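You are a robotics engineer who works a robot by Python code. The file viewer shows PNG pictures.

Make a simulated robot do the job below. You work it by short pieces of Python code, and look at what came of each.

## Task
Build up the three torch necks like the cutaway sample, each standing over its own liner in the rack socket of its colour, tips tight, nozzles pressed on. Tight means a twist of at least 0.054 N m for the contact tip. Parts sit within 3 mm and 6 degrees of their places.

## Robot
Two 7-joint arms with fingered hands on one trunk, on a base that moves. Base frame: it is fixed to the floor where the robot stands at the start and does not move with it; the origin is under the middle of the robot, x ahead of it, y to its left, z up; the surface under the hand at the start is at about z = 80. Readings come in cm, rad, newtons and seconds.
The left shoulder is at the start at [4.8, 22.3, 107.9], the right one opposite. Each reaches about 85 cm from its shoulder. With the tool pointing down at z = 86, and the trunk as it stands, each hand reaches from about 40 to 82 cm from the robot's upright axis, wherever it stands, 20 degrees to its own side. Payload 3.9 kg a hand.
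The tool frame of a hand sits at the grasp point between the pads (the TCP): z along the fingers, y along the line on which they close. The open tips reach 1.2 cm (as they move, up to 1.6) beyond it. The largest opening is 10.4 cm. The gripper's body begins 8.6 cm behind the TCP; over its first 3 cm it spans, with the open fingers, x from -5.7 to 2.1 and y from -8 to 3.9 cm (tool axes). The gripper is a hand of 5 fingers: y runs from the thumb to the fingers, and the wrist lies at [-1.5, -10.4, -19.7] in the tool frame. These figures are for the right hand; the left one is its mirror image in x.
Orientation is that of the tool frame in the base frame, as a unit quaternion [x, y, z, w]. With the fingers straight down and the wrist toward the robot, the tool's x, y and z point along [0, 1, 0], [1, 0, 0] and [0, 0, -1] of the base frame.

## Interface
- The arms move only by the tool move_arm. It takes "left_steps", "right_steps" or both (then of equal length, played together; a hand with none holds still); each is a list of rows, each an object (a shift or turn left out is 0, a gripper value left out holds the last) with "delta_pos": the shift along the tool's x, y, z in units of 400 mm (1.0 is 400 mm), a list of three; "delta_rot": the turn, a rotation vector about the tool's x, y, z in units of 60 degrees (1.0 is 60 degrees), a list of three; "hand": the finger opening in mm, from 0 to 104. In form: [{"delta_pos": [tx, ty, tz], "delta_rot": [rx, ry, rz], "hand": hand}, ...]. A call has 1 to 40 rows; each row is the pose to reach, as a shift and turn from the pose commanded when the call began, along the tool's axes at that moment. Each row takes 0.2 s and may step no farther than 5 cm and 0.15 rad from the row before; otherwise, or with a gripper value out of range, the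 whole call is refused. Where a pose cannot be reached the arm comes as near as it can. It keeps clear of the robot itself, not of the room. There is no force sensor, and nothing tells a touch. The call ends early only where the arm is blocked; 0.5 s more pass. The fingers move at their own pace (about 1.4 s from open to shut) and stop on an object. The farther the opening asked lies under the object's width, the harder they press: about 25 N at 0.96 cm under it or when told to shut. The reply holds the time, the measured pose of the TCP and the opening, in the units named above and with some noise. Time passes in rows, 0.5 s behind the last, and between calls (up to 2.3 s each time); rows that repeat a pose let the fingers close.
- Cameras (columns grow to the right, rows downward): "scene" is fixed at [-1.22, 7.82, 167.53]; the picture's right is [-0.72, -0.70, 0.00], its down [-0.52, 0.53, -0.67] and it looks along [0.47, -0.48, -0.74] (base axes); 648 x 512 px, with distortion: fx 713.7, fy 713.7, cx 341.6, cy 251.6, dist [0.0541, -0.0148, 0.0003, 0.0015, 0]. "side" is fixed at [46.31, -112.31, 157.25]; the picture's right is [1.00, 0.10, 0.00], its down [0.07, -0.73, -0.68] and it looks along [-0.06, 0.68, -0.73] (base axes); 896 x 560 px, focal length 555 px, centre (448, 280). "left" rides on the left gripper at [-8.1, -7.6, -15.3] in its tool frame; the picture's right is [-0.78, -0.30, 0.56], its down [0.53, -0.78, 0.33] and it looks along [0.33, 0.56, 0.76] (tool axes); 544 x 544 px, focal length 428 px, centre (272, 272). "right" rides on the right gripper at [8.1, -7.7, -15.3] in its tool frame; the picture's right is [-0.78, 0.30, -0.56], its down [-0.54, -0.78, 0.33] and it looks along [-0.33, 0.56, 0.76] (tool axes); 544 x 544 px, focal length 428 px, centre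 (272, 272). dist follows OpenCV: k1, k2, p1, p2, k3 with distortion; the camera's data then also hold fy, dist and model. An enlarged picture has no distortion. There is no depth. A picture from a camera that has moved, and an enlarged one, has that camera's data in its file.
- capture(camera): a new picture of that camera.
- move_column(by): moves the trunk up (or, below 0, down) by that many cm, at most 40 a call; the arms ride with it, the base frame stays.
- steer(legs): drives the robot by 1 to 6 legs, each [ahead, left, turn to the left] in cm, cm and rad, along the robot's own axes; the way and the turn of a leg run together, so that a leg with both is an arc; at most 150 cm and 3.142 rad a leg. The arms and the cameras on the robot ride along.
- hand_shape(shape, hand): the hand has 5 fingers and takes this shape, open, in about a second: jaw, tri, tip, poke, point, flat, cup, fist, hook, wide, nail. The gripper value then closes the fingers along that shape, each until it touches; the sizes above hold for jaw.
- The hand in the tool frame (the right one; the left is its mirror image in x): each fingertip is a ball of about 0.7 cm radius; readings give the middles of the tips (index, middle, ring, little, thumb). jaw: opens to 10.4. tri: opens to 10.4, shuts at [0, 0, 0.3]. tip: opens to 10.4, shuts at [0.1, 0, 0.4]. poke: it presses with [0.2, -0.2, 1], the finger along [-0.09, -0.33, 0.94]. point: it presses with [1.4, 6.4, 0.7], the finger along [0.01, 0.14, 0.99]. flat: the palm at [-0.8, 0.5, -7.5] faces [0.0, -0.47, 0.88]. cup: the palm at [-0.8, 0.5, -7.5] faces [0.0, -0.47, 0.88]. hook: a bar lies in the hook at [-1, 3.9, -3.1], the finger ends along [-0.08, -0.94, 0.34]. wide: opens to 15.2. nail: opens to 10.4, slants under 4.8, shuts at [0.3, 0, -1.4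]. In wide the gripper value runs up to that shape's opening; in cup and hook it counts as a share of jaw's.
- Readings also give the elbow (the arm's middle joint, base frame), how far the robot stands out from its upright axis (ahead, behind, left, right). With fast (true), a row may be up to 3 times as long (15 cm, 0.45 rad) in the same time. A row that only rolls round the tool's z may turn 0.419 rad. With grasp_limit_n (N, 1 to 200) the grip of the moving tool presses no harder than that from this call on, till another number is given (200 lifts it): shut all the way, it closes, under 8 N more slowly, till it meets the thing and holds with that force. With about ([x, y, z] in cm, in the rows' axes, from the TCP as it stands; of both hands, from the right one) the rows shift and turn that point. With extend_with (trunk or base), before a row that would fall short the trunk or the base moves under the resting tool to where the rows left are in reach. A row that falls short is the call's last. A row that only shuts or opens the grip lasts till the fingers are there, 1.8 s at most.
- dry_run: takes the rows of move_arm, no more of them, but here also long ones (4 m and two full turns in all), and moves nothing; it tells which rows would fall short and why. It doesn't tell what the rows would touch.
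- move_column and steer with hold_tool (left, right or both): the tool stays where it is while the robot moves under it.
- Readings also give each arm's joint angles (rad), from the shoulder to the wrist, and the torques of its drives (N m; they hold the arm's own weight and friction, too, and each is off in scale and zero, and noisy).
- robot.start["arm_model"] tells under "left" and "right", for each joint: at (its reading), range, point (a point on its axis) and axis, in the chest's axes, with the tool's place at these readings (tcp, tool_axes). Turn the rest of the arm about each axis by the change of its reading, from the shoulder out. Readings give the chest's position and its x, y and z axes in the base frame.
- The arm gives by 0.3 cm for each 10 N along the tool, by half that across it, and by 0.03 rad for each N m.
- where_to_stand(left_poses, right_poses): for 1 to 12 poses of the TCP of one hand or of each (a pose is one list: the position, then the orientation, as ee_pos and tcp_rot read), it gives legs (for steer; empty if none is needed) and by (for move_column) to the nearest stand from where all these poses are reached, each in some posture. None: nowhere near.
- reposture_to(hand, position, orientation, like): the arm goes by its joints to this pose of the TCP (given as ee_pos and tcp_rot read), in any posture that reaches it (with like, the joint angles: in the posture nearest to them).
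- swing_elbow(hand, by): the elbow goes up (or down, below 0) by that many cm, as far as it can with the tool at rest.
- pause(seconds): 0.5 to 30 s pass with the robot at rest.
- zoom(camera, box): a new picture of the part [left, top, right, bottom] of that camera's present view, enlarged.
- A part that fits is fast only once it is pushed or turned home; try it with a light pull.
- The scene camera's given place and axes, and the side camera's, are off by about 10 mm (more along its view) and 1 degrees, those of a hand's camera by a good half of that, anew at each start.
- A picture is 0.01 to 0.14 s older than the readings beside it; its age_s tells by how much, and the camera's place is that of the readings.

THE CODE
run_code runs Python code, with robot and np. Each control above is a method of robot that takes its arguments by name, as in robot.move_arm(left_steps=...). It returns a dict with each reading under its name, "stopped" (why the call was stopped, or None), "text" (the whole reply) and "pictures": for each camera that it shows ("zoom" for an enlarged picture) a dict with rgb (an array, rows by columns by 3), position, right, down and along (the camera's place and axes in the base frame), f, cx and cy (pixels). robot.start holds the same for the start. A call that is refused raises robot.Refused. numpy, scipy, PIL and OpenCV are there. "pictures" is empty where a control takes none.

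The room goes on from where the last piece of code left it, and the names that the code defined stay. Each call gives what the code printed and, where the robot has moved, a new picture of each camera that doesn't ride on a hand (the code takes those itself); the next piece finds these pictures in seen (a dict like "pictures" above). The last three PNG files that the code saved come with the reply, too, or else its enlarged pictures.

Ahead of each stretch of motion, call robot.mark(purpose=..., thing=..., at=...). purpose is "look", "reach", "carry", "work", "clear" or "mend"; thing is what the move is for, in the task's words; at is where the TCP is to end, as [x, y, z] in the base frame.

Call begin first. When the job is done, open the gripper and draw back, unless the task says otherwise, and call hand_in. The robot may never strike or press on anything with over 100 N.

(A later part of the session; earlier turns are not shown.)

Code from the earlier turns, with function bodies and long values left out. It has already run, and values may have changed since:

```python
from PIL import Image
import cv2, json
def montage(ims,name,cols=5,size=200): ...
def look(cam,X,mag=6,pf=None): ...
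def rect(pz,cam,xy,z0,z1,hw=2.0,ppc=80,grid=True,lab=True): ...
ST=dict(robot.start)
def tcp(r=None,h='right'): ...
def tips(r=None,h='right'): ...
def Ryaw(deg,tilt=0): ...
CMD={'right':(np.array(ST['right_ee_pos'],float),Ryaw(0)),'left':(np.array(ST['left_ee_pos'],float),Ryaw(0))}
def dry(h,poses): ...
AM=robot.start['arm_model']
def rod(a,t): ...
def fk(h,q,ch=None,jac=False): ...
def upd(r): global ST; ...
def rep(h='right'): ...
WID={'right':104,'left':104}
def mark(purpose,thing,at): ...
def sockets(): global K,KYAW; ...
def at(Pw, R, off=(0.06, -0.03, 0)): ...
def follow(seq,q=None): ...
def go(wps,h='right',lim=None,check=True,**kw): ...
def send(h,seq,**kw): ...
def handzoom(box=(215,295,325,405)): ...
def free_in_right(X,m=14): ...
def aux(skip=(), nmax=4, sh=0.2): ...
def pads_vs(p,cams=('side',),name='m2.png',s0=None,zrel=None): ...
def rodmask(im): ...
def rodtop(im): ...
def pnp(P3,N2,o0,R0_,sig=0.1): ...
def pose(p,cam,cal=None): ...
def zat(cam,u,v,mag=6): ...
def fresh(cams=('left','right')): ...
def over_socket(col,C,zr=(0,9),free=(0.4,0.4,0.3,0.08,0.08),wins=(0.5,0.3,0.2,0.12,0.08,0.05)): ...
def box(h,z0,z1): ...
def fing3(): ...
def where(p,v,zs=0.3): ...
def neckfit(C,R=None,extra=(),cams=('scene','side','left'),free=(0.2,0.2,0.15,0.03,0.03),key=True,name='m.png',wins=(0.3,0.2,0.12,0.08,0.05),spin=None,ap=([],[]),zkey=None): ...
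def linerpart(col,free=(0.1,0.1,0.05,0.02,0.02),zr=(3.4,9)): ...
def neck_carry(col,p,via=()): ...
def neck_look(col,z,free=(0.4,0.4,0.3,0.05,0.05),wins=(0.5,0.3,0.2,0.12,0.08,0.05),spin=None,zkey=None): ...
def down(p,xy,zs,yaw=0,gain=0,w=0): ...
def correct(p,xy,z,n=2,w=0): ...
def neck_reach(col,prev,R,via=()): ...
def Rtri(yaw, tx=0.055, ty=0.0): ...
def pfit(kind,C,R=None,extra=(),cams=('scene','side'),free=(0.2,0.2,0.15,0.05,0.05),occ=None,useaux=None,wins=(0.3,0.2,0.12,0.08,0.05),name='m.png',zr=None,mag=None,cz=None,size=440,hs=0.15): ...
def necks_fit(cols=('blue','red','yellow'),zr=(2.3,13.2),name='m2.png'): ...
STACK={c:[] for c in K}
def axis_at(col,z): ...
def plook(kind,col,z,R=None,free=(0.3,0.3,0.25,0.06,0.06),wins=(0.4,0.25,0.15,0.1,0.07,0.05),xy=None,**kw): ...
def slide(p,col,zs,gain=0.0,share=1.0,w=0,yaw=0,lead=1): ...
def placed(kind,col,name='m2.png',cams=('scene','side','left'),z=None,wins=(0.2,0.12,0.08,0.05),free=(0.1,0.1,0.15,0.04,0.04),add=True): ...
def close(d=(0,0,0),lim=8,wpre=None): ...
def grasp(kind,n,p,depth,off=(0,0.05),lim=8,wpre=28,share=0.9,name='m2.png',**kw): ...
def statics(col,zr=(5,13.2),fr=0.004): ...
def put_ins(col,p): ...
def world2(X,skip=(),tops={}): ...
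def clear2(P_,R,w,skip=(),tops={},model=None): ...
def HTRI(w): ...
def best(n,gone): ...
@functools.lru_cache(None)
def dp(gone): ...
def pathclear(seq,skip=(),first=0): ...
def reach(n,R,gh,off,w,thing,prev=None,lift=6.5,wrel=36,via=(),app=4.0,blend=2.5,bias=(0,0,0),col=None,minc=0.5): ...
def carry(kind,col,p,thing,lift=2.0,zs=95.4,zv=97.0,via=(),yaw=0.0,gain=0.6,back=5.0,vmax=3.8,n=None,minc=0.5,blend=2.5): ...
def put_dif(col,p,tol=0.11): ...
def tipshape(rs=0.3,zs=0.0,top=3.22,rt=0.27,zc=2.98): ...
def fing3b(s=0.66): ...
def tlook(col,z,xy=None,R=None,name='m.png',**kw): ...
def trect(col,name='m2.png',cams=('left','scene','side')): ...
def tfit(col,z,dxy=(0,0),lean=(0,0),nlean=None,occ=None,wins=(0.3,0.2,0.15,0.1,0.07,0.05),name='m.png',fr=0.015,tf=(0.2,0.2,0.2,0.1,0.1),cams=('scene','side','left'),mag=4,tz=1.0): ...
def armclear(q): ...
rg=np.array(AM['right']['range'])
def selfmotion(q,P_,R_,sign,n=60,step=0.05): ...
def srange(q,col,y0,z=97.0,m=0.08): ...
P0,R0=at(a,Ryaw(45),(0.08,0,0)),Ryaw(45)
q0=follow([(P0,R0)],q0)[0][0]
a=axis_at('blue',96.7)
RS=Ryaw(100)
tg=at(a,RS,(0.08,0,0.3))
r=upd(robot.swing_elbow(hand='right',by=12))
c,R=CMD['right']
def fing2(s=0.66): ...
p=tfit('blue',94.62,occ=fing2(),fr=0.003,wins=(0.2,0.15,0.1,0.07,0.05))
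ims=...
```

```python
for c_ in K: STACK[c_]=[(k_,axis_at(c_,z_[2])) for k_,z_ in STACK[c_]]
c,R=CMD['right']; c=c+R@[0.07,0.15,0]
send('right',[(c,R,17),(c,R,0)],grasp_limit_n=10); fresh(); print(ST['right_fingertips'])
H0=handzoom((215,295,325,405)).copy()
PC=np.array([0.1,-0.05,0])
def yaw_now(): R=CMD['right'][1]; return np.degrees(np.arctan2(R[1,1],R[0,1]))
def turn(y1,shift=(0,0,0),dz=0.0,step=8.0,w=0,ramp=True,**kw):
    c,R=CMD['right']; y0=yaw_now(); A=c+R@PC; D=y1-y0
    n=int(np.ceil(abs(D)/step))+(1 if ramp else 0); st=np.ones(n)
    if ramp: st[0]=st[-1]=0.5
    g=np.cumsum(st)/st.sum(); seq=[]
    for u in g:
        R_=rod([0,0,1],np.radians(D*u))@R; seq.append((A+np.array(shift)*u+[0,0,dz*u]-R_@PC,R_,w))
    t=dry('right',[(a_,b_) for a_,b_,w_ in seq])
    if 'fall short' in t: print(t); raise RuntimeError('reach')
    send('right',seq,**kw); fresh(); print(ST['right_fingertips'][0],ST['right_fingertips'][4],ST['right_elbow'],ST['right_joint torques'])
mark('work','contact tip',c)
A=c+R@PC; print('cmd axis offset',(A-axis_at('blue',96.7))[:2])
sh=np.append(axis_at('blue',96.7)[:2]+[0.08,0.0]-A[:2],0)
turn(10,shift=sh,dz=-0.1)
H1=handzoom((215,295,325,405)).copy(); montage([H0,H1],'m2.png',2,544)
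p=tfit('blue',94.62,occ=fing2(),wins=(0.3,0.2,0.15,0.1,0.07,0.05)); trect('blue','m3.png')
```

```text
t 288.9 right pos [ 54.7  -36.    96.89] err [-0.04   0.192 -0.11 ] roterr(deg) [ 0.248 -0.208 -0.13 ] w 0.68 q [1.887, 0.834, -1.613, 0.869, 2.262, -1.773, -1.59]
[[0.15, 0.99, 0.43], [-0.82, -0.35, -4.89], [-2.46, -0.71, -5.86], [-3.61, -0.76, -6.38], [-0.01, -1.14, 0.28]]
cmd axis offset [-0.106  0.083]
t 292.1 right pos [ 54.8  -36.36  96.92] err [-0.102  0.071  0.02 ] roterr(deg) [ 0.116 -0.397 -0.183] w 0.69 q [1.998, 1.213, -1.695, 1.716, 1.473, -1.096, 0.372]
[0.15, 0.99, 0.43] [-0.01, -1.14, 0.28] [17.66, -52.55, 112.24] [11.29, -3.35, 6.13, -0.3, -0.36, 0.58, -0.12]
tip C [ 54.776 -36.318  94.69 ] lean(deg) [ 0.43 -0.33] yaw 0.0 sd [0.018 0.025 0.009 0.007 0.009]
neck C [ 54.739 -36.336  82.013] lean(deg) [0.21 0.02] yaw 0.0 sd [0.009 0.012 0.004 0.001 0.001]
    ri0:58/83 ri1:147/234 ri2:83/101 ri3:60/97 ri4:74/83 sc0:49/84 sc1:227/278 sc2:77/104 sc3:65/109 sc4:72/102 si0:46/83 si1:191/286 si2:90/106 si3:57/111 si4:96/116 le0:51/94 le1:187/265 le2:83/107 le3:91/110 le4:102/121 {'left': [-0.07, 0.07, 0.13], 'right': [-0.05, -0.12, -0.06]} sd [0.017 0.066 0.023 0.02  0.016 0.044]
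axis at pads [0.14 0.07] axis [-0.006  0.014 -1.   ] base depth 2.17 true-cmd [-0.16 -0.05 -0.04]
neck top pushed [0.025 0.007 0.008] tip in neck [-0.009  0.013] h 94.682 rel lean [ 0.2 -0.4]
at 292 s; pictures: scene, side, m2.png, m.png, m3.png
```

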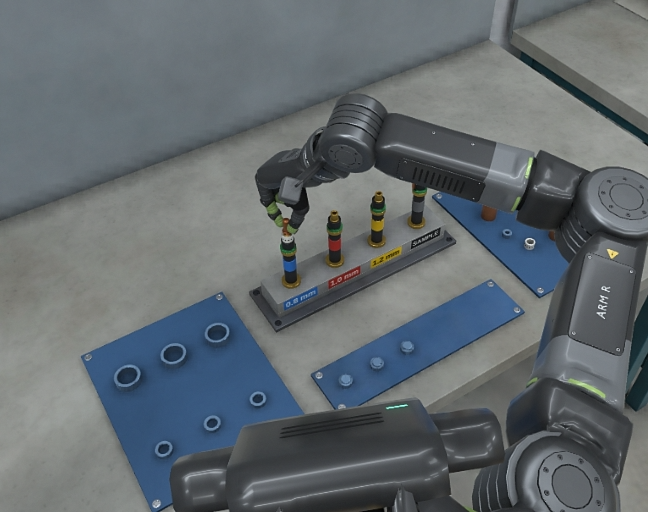

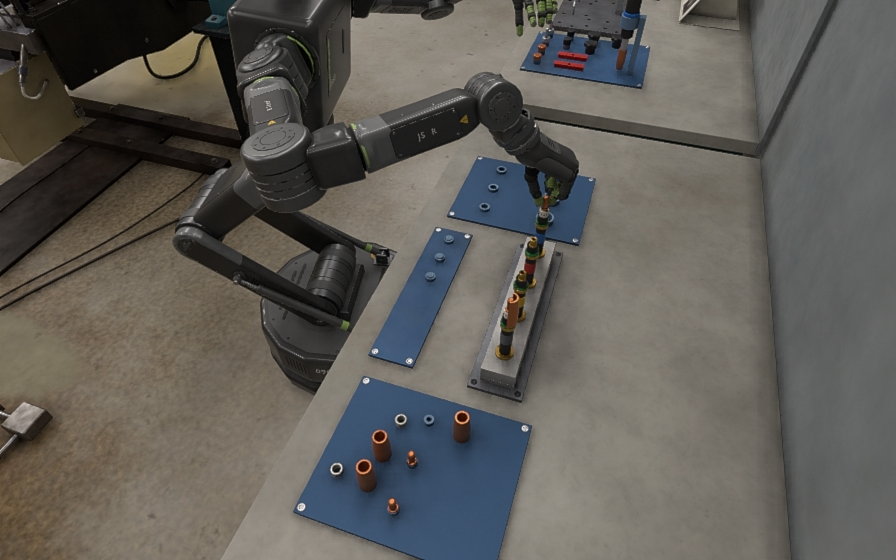

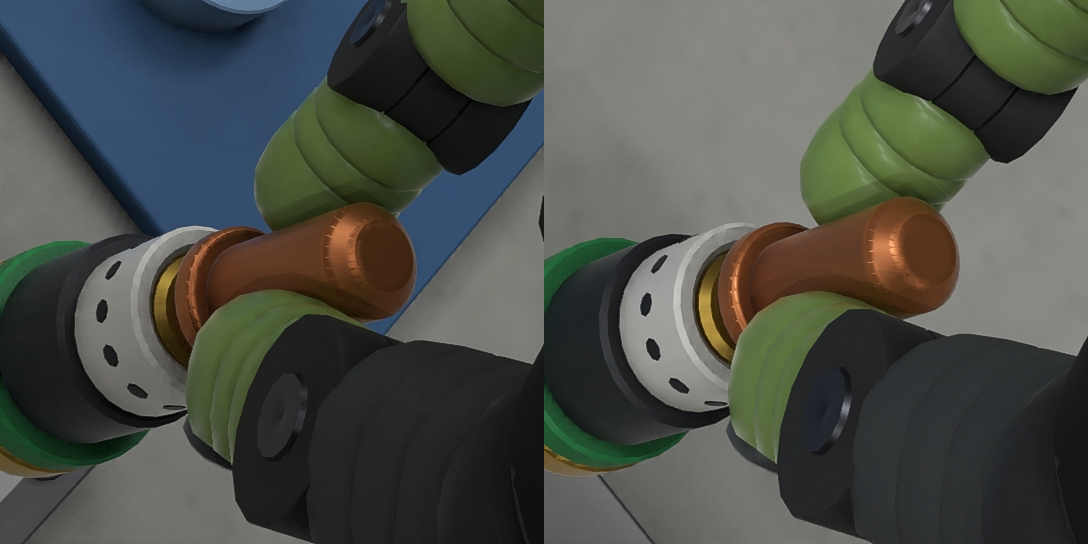

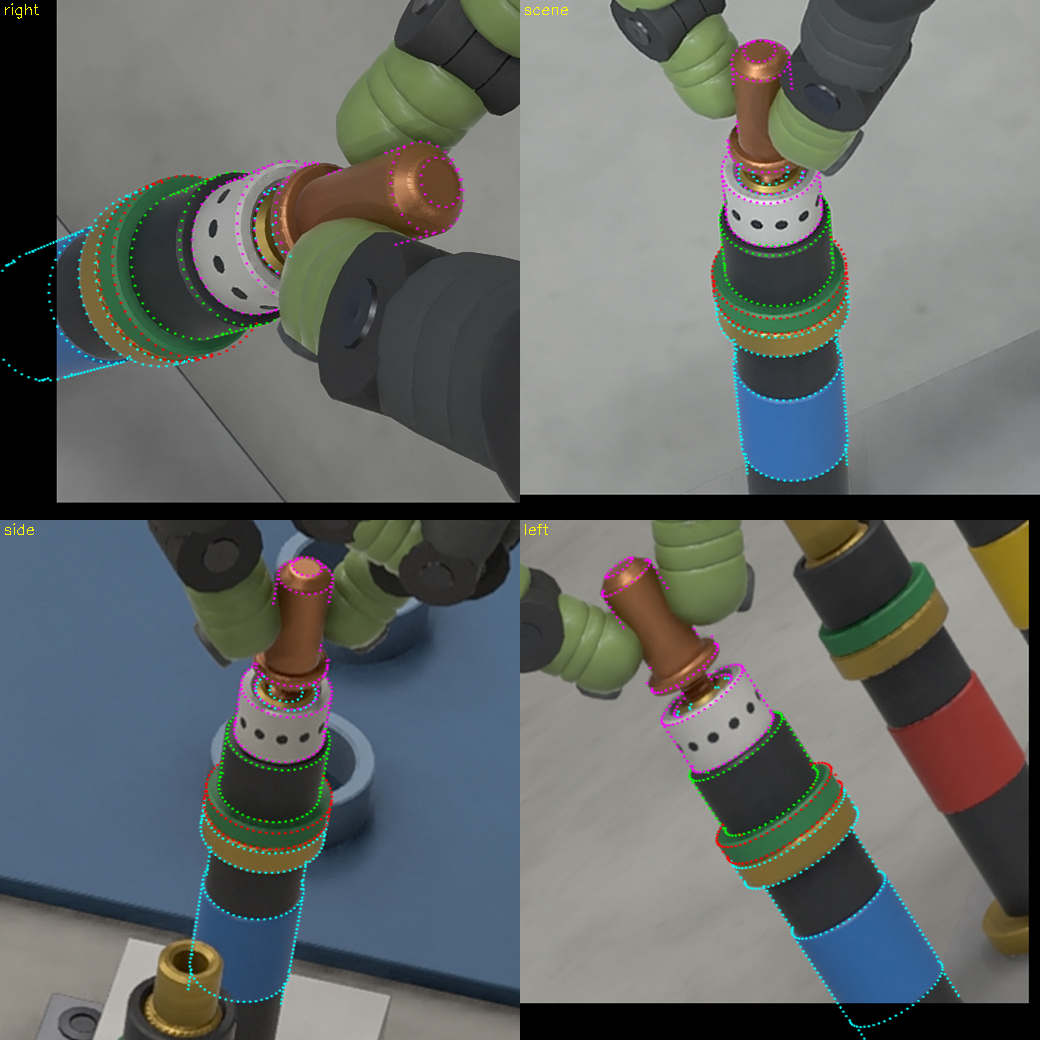

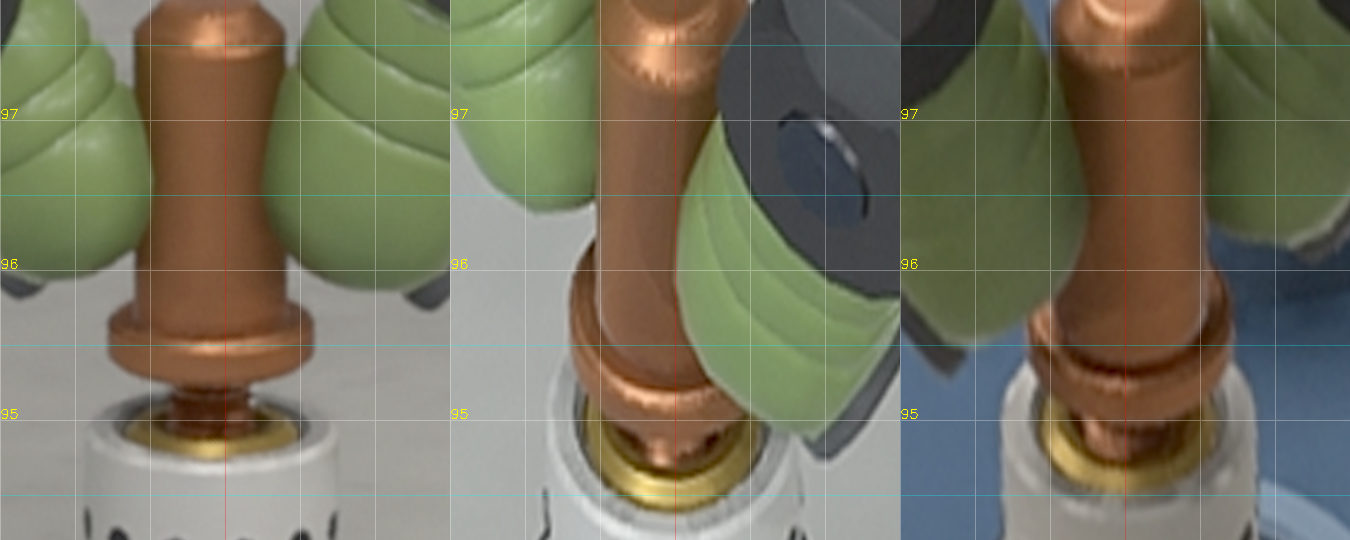

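```python
PROF=[]
def hprof(im,tag=''):
    a_=np.array([30,338.]);b_=np.array([450,243.]); L=np.linalg.norm(b_-a_); d=(b_-a_)/L; n=np.array([-d[1],d[0]])
    s=np.arange(0,L,0.5); t=np.arange(-50,50,0.5)
    Q=(a_+s[None,:,None]*d+t[:,None,None]*n).astype(np.float32); st=cv2.remap(im,Q[...,0],Q[...,1],cv2.INTER_CUBIC)
    st=(255*(st/255.)**0.7).astype(np.uint8); cv2.putText(st,tag,(3,14),0,0.5,(255,255,0),1); PROF.append(st); return st
def showprof(n=6,name='m2.png'):
    M=np.vstack([s[30:170] if 0 else s for s in PROF[-n:]]).copy()
    for x in range(0,M.shape[1],50): M[:,x]=(M[:,x]*0.6+np.array([0,255,255])*0.4).astype(np.uint8)
    Image.fromarray(M).save(name)
hprof(H0,'0');hprof(H1,'90')
c,R=CMD['right']; CMD0=c.copy()
def turn(y1,shift=(0,0,0),dz=0.0,push=0.0,step=8.0,w=0,**kw):
    c,R=CMD['right']; y0=yaw_now(); A=c+R@PC; D=y1-y0
    n=int(np.ceil(abs(D)/step))+1; st=np.ones(n); st[0]=st[-1]=0.5
    g=np.cumsum(st)/st.sum(); seq=[]
    for i,u in enumerate(g):
        R_=rod([0,0,1],np.radians(D*u))@R; seq.append((A+np.array(shift)*u+[0,0,dz*u-push*min(1,(i+1)/2)]-R_@PC,R_,w))
    t=dry('right',[(a_,b_) for a_,b_,w_ in seq])
    if 'fall short' in t: print(t); raise RuntimeError('reach')
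    send('right',seq,**kw); fresh(); print(ST['right_fingertips'][0],ST['right_fingertips'][4],ST['right_elbow'],ST['right_joint torques'])
turn(-75,push=0.15,dz=-0.04)
H2=handzoom((215,295,325,405)).copy(); hprof(H2,'175'); showprof()
p=tfit('blue',94.62,occ=fing2(),wins=(0.3,0.2,0.15,0.1,0.07,0.05))
```

```text
t 295.1 right pos [ 54.64 -36.32  96.78] err [-0.112  0.095  0.07 ] roterr(deg) [ 0.075 -0.568 -0.409] w 0.6 q [2.023, 0.848, -1.773, 1.607, 1.187, -1.878, 1.953]
[0.15, 0.99, 0.43] [0.04, -1.23, 0.29] [26.65, -45.55, 115.34] [12.23, -2.51, 4.75, -0.36, -0.21, -0.2, -0.16]
tip C [ 54.727 -36.286  94.558] lean(deg) [ 0.04 -2.19] yaw 0.0 sd [0.014 0.026 0.01  0.007 0.011]
neck C [ 54.731 -36.328  82.015] lean(deg) [-0.02  0.08] yaw 0.0 sd [0.009 0.012 0.004 0.001 0.001]
    ri0:63/84 ri1:161/233 ri2:81/100 ri3:64/95 ri4:71/77 sc0:46/86 sc1:222/266 sc2:76/104 sc3:60/109 sc4:56/85 si0:32/85 si1:177/273 si2:89/106 si3:58/111 si4:82/101 le0:26/36 le1:190/264 le2:75/108 le3:93/110 le4:88/121 {'left': [-0.07, 0.05, 0.14], 'right': [0.07, 0.04, 0.06]} sd [0.018 0.071 0.025 0.015 0.023 0.049]
axis at pads [-0.01  0.08] axis [ 0.001  0.038 -0.999] base depth 2.29 true-cmd [-0.04  0.14  0.13]
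neck top pushed [-0.033  0.028  0.01 ] tip in neck [-0.001  0.024] h 94.548 rel lean [ 0.1 -2.3]
at 295 s; pictures: scene, side, m2.png, m.png
```

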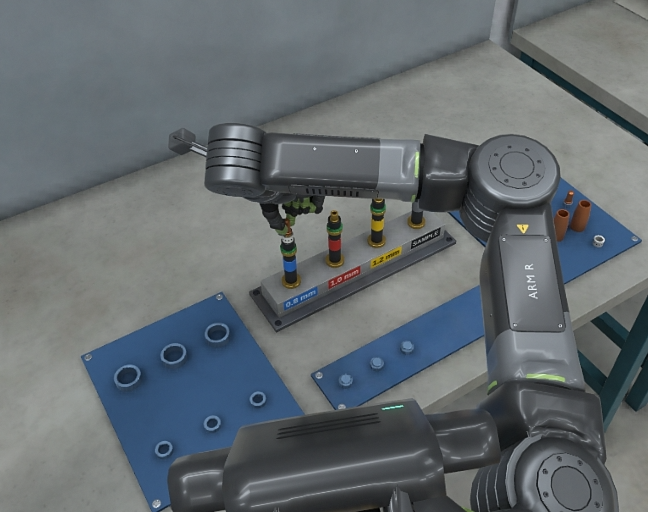

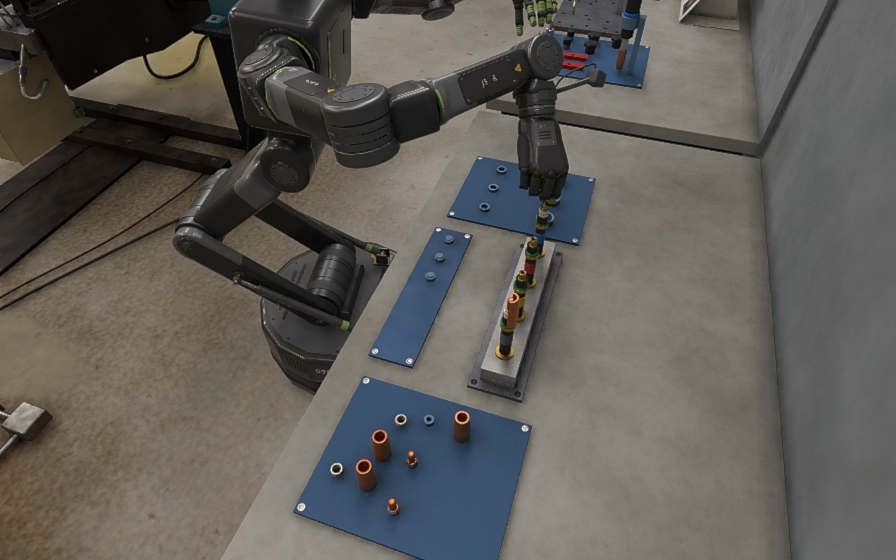

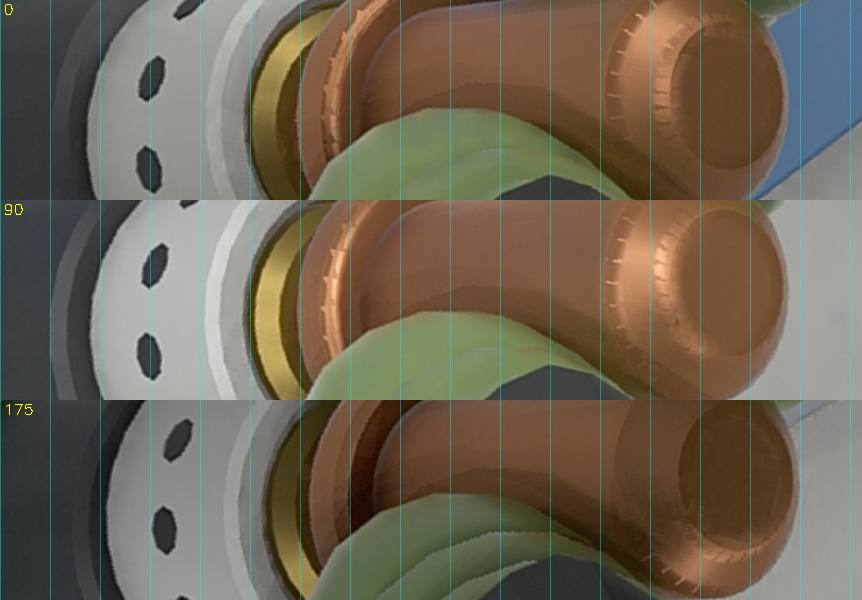

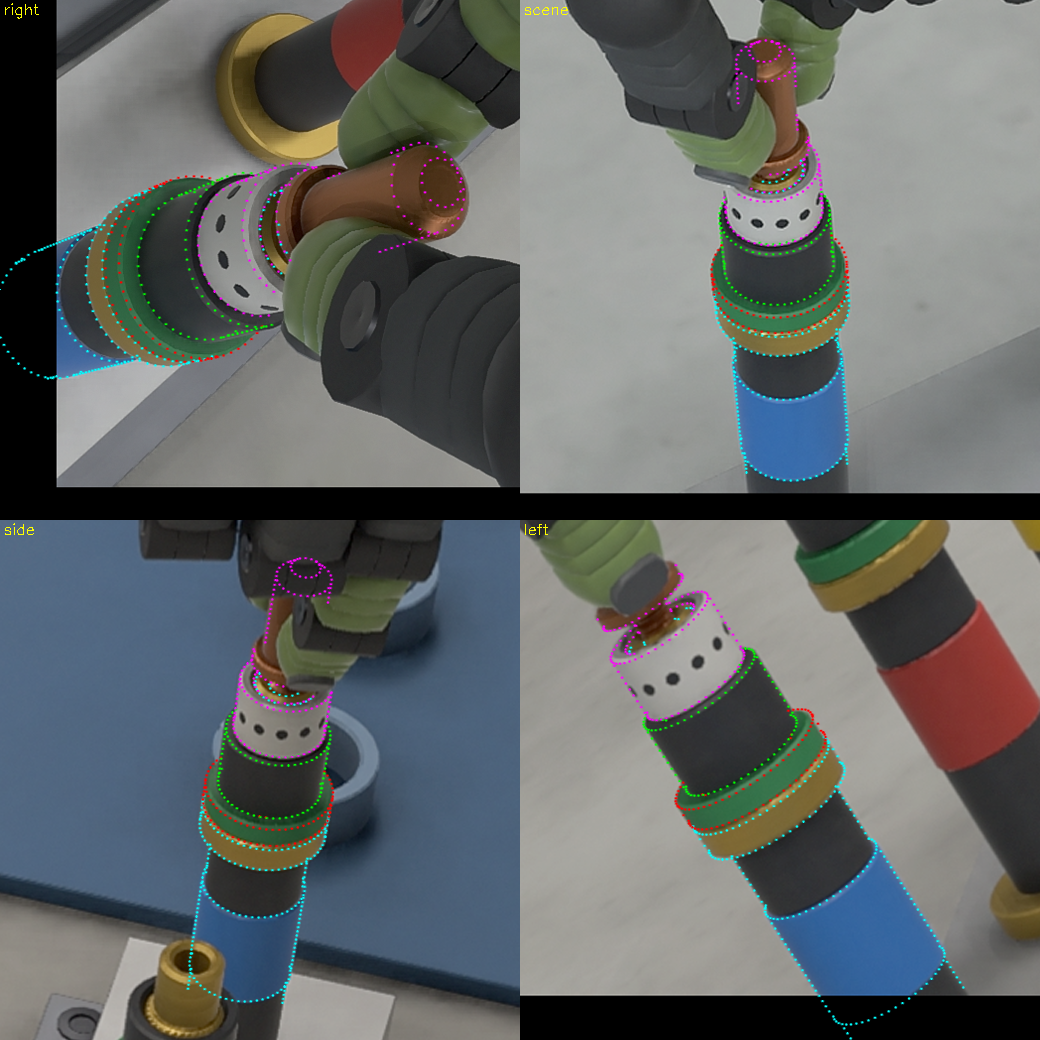

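```python
Y0,Y1=104,-78
def bias(y): return np.array([np.interp(y,[-78,10,100],[-0.02,0.08,-0.1]),np.interp(y,[-78,10,100],[0.0,0.0,0.08]),0])
def spose(col,y,z): R_=Ryaw(y); return np.append(axis_at(col,96.7)[:2],z)+bias(y)-R_@PC,R_
def back(col,z,y0=Y0,w=25,step=16.0):
    c,R=CMD['right']; y=yaw_now(); seq=[(c+[0,0,0.12],R,w-8),(c+[0,0,0.15],R,w)]; c=seq[-1][0]
    D=y0-y-12; n=int(np.ceil(D/step))+1; st=np.ones(n); st[0]=0.5; st[-1]=0.8; g=np.cumsum(st)/st.sum()
    seq+=[(c,Ryaw(y+D*u),w) for u in g]
    P1,R1=spose(col,y0,z); seq+=[((c+P1)/2,Ryaw(y0-4),w),(P1,R1,w-4)]
    t=dry('right',[(a_,b_) for a_,b_,w_ in seq])
    if 'fall short' in t: print(t); raise RuntimeError('reach')
    send('right',seq); fresh(); print(ST['right_elbow'])
def stroke(col,z,d=(0,0),y1=Y1,push=0.2,dz=-0.1,lim=10,step=8.3):
    c,R=CMD['right']; y=yaw_now(); e=c-spose(col,y,z)[0]+R@[d[0],d[1],0]; e[2]=0; seq=[]
    if WID['right']>0:
        if np.linalg.norm(d)>0.02: seq.append((c+R@[d[0],d[1],0],R,17))
        seq.append((c+R@[d[0],d[1],0],R,0))
    D=y1-y; n=int(np.ceil(abs(D)/step))+1; st=np.ones(n); st[0]=st[-1]=0.5; g=np.cumsum(st)/st.sum()
    for i,u in enumerate(g):
        P_,R_=spose(col,y+D*u,z+dz*u-push*min(1,(i+1)/2)); seq.append((P_+e*max(0,1-2*u),R_,0))
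    t=dry('right',[(a_,b_) for a_,b_,w_ in seq])
    if 'fall short' in t: print(t); raise RuntimeError('reach')
    send('right',seq,grasp_limit_n=lim); fresh(); print(ST['right_fingertips'][0],ST['right_fingertips'][4],ST['right_elbow'],ST['right_joint torques'])
back('blue',96.95)
H=handzoom((215,295,325,405)).copy(); hprof(H,'175 open')
p=tfit('blue',94.58,occ=fing2(),fr=0.003,wins=(0.2,0.15,0.1,0.07,0.05))
d=pads_vs(p,cams=('scene','side','left'),name='m3.png'); showprof()
```

```text
t 299.6 right pos [ 54.8  -36.22  96.97] err [ 0.059 -0.031  0.02 ] roterr(deg) [ 0.483 -0.172  0.009] w 2.23 q [1.833, 0.803, -1.525, 0.819, 2.203, -1.838, -1.653]
[28.54, -44.32, 111.85]
tip C [ 54.721 -36.36   94.573] lean(deg) [0.67 0.54] yaw -0.0 sd [0.013 0.02  0.009 0.006 0.009]
neck C [ 54.717 -36.283  82.006] lean(deg) [ 0.13 -0.27] yaw 0.0 sd [0. 0.]
    ri0:86/106 ri1:162/238 ri2:86/101 ri3:57/95 ri4:76/86 sc0:69/107 sc1:224/274 sc2:74/104 sc3:58/110 sc4:52/90 si0:35/81 si1:184/269 si2:88/106 si3:72/111 si4:74/83 le0:32/36 le1:190/263 le2:76/108 le3:91/110 le4:91/121 {'left': [-0.05, 0.06, 0.11], 'right': [0.05, -0.12, -0.07]} sd [0.019 0.072 0.025 0.014 0.021 0.045]
axis at pads [0.11 0.02] axis [-0.019  0.014 -1.   ] base depth 2.33 true-cmd [ 0.11 -0.15 -0.05]
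neck top pushed [-0.015 -0.007  0.001] tip in neck [-0.024 -0.017] h 94.572 rel lean [0.5 0.8]
part minus pad middle (tool) [ 0.055 -0.11  -0.003] pads [0.1  1.87 0.32] [ 0.14 -1.7   0.11] [{'right': 0.77, 'scene': 0.46, 'side': 0.35, 'left': 0.45}, {'right': 0.56, 'scene': 0.81, 'side': 0.57, 'left': 0.32}]
at 300 s; pictures: scene, side, m.png, m3.png, m2.png
```

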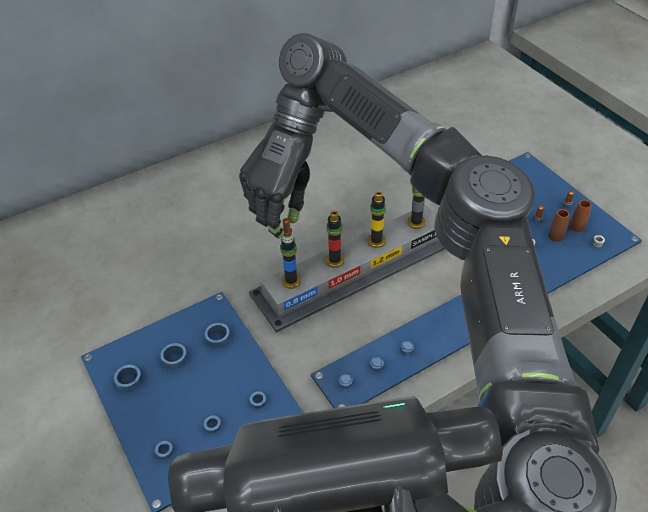

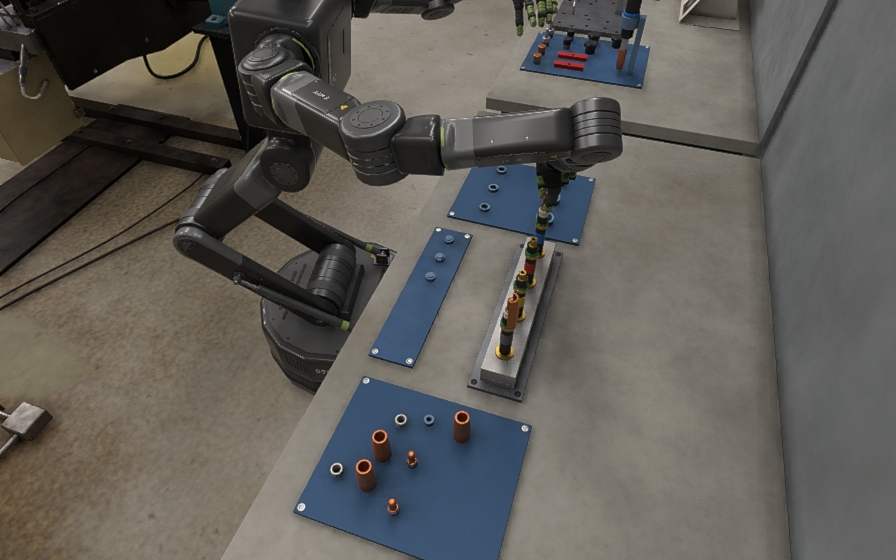

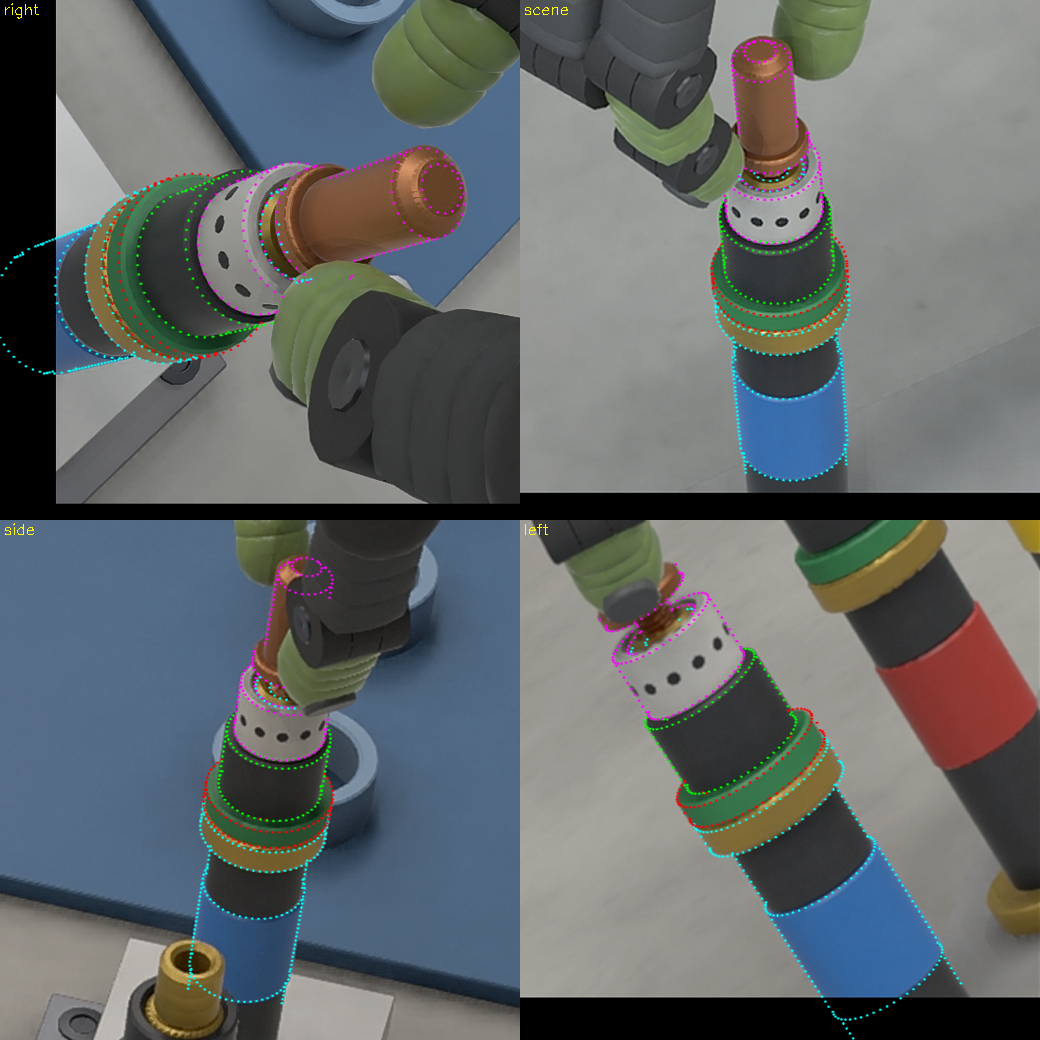

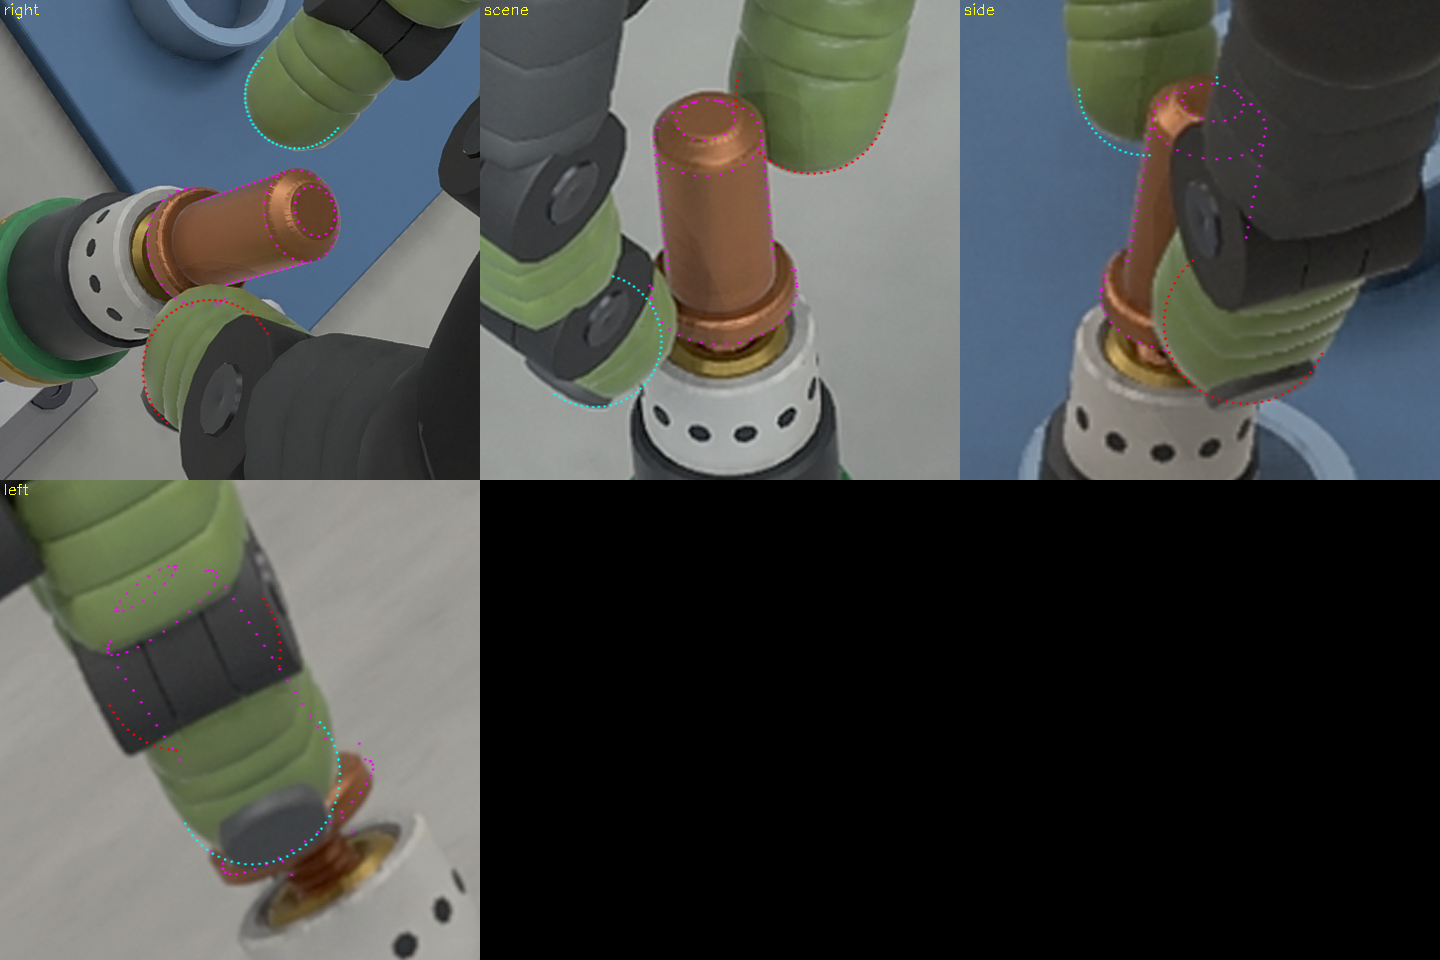

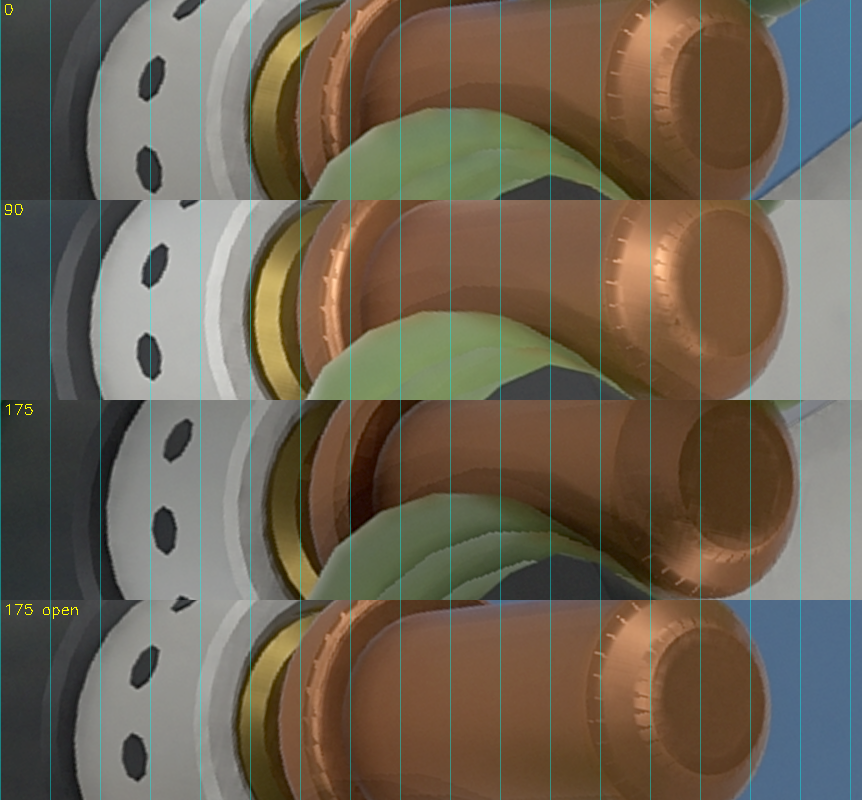

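```python
stroke('blue',96.95,d=(0.03,-0.1),push=0.12,dz=-0.12)
H=handzoom((215,295,325,405)).copy(); hprof(H,'357'); showprof(3)
p=tfit('blue',94.45,occ=fing2(),wins=(0.3,0.2,0.15,0.1,0.07,0.05))
```

```text
right hand would fall short: row 25 (row 25: joint 3, 5, 6 at its end (1 is at the shoulder); short by 0.4 cm and 2.548 rad; another posture of the arm reaches the last pose; with extend_with the robot looks for a place from which the rows are in reach)
right fingertips at the last pose, as now bent (base frame): [[54.9, -38.0, 96.3], [53.6, -36.2, 101.4], [52.0, -36.2, 102.2], [50.9, -36.3, 102.9], [54.2, -34.6, 96.4]]
Traceback (most recent call last):
  File "code163", line 1, in <module>
    stroke('blue',96.95,d=(0.03,-0.1),push=0.12,dz=-0.12)
    ~~~~~~^^^^^^^^^^^^^^^^^^^^^^^^^^^^^^^^^^^^^^^^^^^^^^^
  File "code162", line 21, in stroke
    if 'fall short' in t: print(t); raise RuntimeError('reach')
                                    ^^^^^^^^^^^^^^^^^^^^^^^^^^^
RuntimeError: reach
at 300 s; pictures: scene, side
```

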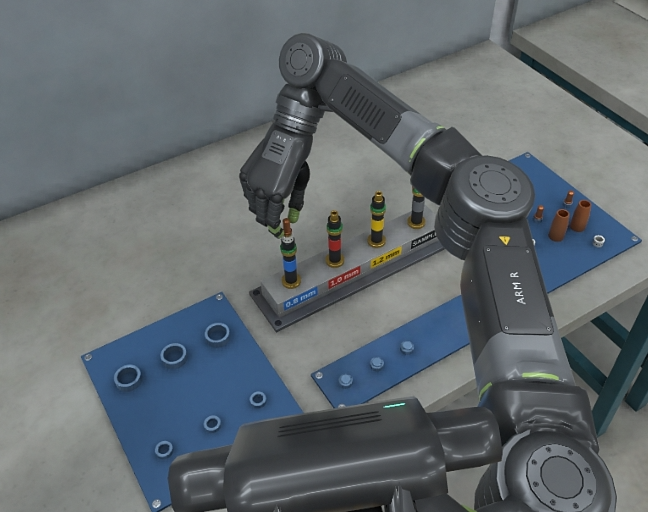

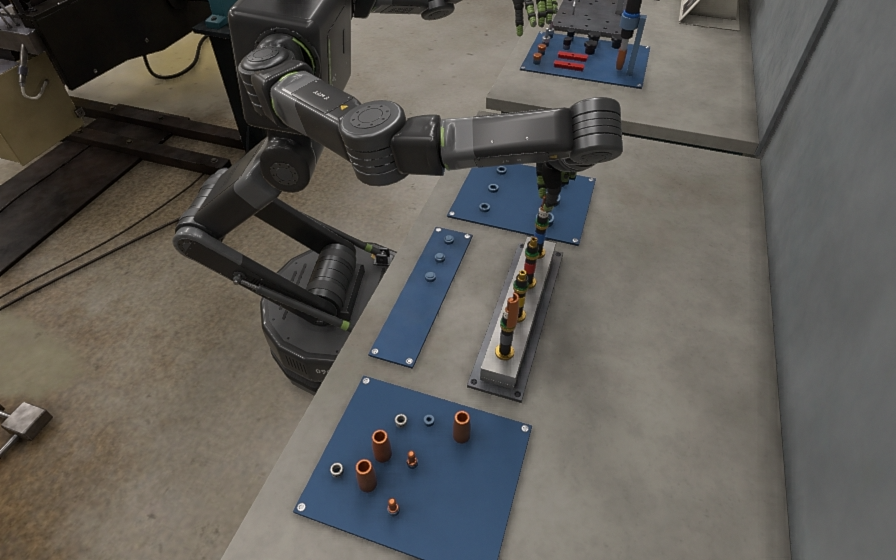

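```python
Y0,Y1=103,-76
stroke('blue',96.95,d=(0.03,-0.1),y1=-75,push=0.12,dz=-0.12)
H=handzoom((215,295,325,405)).copy(); hprof(H,'354'); showprof(3)
p=tfit('blue',94.45,occ=fing2(),wins=(0.3,0.2,0.15,0.1,0.07,0.05))
```

```text
t 305.9 right pos [ 54.51 -36.26  96.85] err [-0.146  0.155  0.14 ] roterr(deg) [ 0.03  -0.227 -0.409] w 0.69 q [1.997, 0.848, -1.766, 1.606, 1.178, -1.876, 1.957]
[0.16, 0.95, 0.4] [0.11, -0.92, 0.27] [26.72, -45.66, 115.42] [12.56, -1.38, 5.16, 0.12, -0.34, -0.19, -0.12]
tip C [ 54.807 -36.499  94.535] lean(deg) [-0.89  0.95] yaw 0.0 sd [0.019 0.026 0.013 0.009 0.01 ]
neck C [ 54.782 -36.349  82.042] lean(deg) [-1.52 -0.12] yaw -0.0 sd [0.009 0.012 0.004 0.001 0.001]
    ri0:43/74 ri1:109/217 ri2:80/100 ri3:59/96 ri4:31/55 sc0:40/73 sc1:228/281 sc2:83/104 sc3:73/109 sc4:67/104 si0:38/88 si1:170/277 si2:84/106 si3:68/111 si4:86/111 le0:11/34 le1:202/263 le2:65/109 le3:96/109 le4:82/118 {'left': [-0.03, 0.09, 0.09], 'right': [-0.04, 0.03, 0.15]} sd [0.018 0.07  0.026 0.018 0.029 0.064]
axis at pads [0.24 0.31] axis [-0.007 -0.02  -1.   ] base depth 2.46 true-cmd [-0.19  0.19  0.29]
neck top pushed [-0.324 -0.038  0.033] tip in neck [ 0.356 -0.125] h 94.493 rel lean [0.6 1.1]
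at 306 s; pictures: scene, side, m2.png, m.png
```

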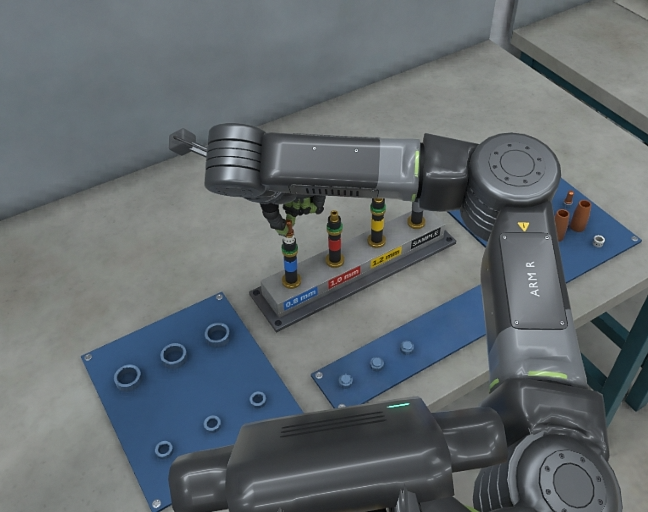

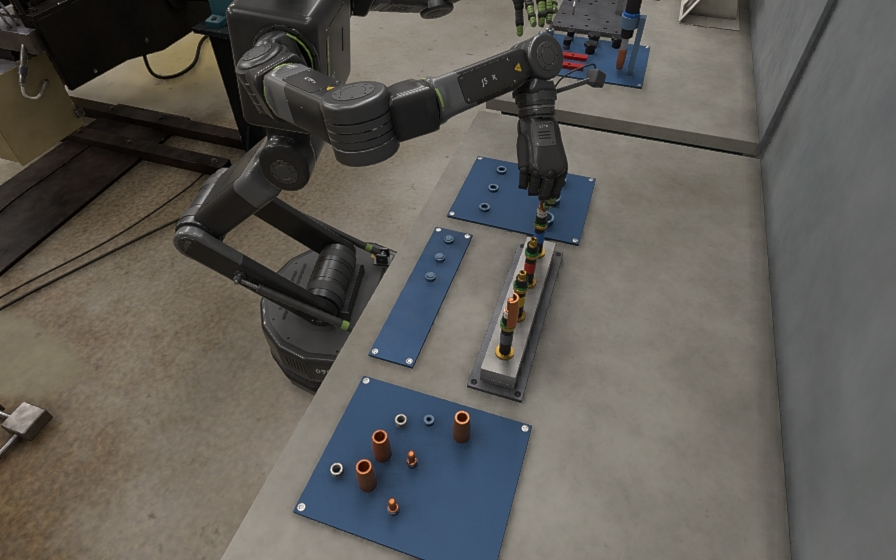

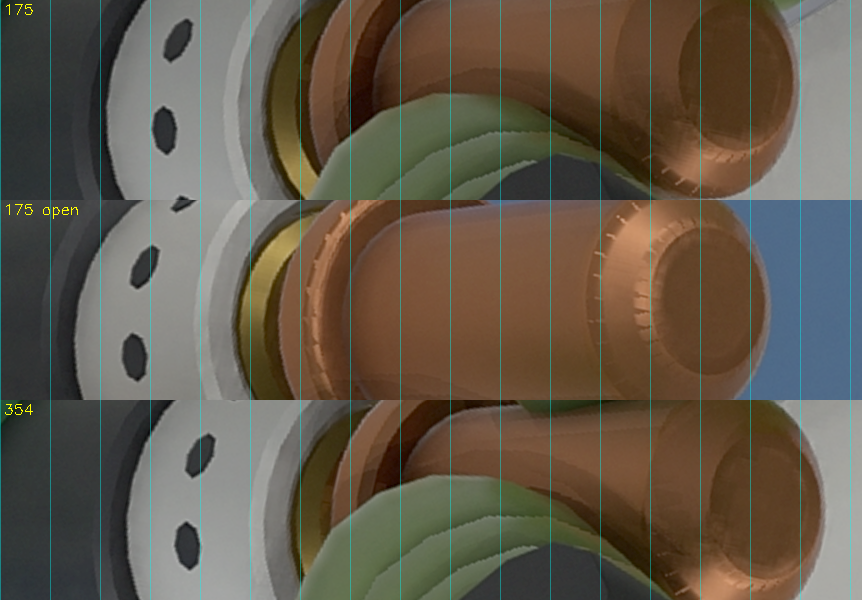

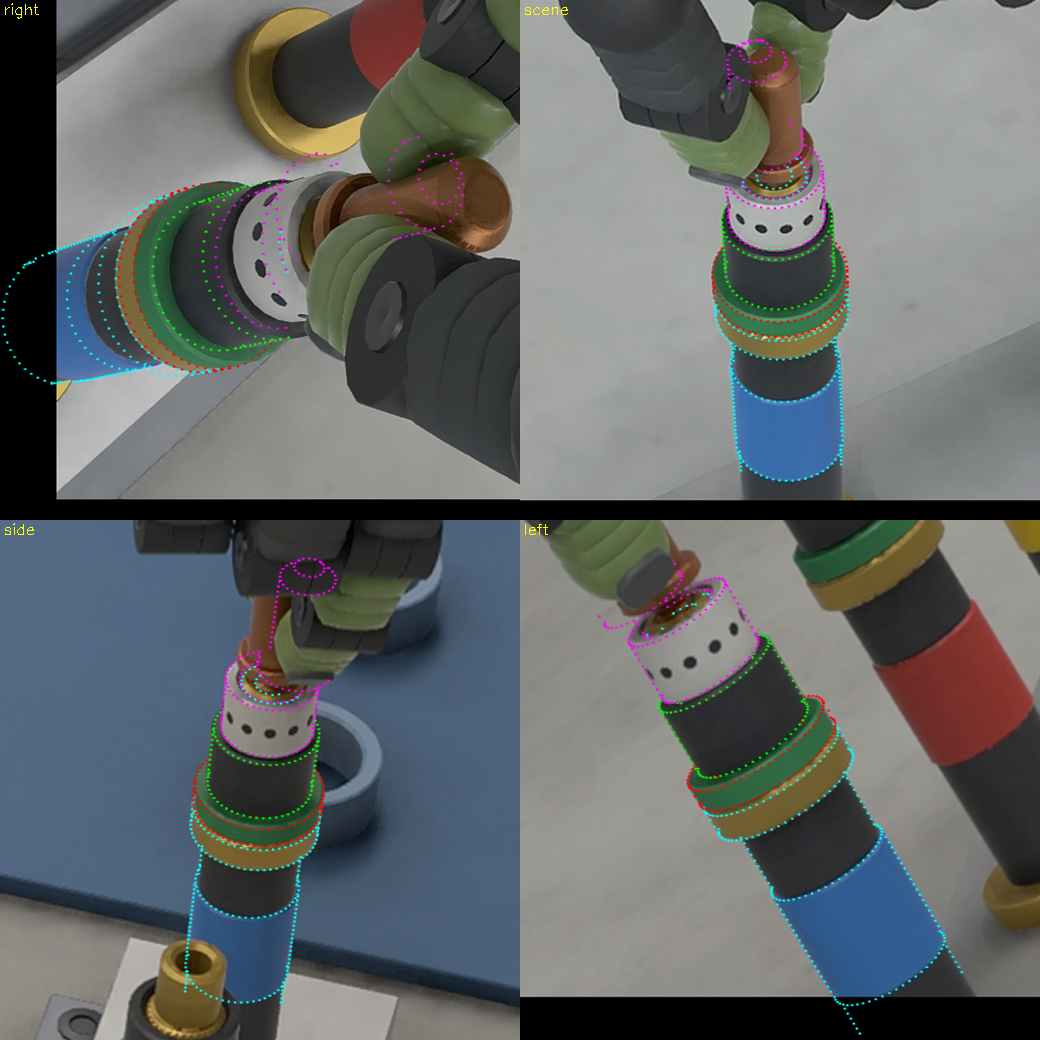

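```python
RECT=[]
def theight(col,tag='',cams=('scene','left'),name='m2.png',nshow=3):
    a_=axis_at(col,96)[:2]; ims=[rect(look(cm,axis_at(col,96),6),cm,a_,92.8,98.6,hw=1.1,ppc=120,grid=False) for cm in cams]
    im=ims[0].astype(float); x=im.shape[1]//2; c_=im[:,x-8:x+9].mean(1); red=c_[:,0]-c_[:,2]
    i0=int(np.argmax(red>35)); seg=red[max(0,i0-14):i0+14]; mid=(seg[:4].mean()+seg[-4:].mean())/2; j=np.argmax(seg>mid); e=max(0,i0-14)+j-1+(mid-seg[j-1])/(seg[j]-seg[j-1]+1e-9)
    top=98.6-e/120; print('scene top silhouette z %.3f'%top)
    M=np.hstack(ims).copy()
    for zz in np.arange(93,98.6,0.5): y=int(round((98.6-zz)*120)); M[y]=(M[y]*0.6+100).astype(np.uint8)
    cv2.putText(M,'%s %.3f'%(tag,top),(3,14),0,0.5,(255,255,0),1); RECT.append(M); Image.fromarray(np.hstack(RECT[-nshow:])).save(name); return top
back('blue',96.85,y0=103)
H=handzoom((215,295,325,405)).copy(); hprof(H,'354 open'); showprof(3,'m3.png')
theight('blue','354')
p=tfit('blue',94.5,occ=fing2(),fr=0.003,wins=(0.2,0.15,0.1,0.07,0.05))
```

```text
t 310.4 right pos [ 54.61 -36.17  96.97] err [-0.132  0.02   0.12 ] roterr(deg) [ 0.367 -0.189  0.085] w 2.11 q [1.806, 0.813, -1.501, 0.838, 2.187, -1.824, -1.634]
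[28.18, -44.78, 111.58]
scene top silhouette z 98.065
tip C [ 54.698 -36.332  94.526] lean(deg) [-0.02  0.13] yaw 0.0 sd [0.015 0.024 0.011 0.007 0.01 ]
neck C [ 54.717 -36.283  82.006] lean(deg) [-0.04 -0.24] yaw -0.0 sd [0. 0.]
    ri0:65/92 ri1:159/229 ri2:94/101 ri3:55/95 ri4:71/76 sc0:58/100 sc1:222/268 sc2:74/104 sc3:65/110 sc4:53/88 si0:23/60 si1:195/275 si2:85/106 si3:69/111 si4:83/102 le0:28/36 le1:186/264 le2:72/108 le3:93/109 le4:87/121 {'left': [-0.06, 0.03, 0.12], 'right': [-0.01, -0.09, -0.11]} sd [0.019 0.072 0.026 0.016 0.022 0.049]
axis at pads [-0.07 -0.09] axis [-0.005  0.008 -1.   ] base depth 2.34 true-cmd [-0.14 -0.07  0.01]
neck top pushed [-0.053  0.     0.001] tip in neck [-0.01   0.004] h 94.525 rel lean [0.  0.4]
at 310 s; pictures: scene, side, m3.png, m2.png, m.png
```

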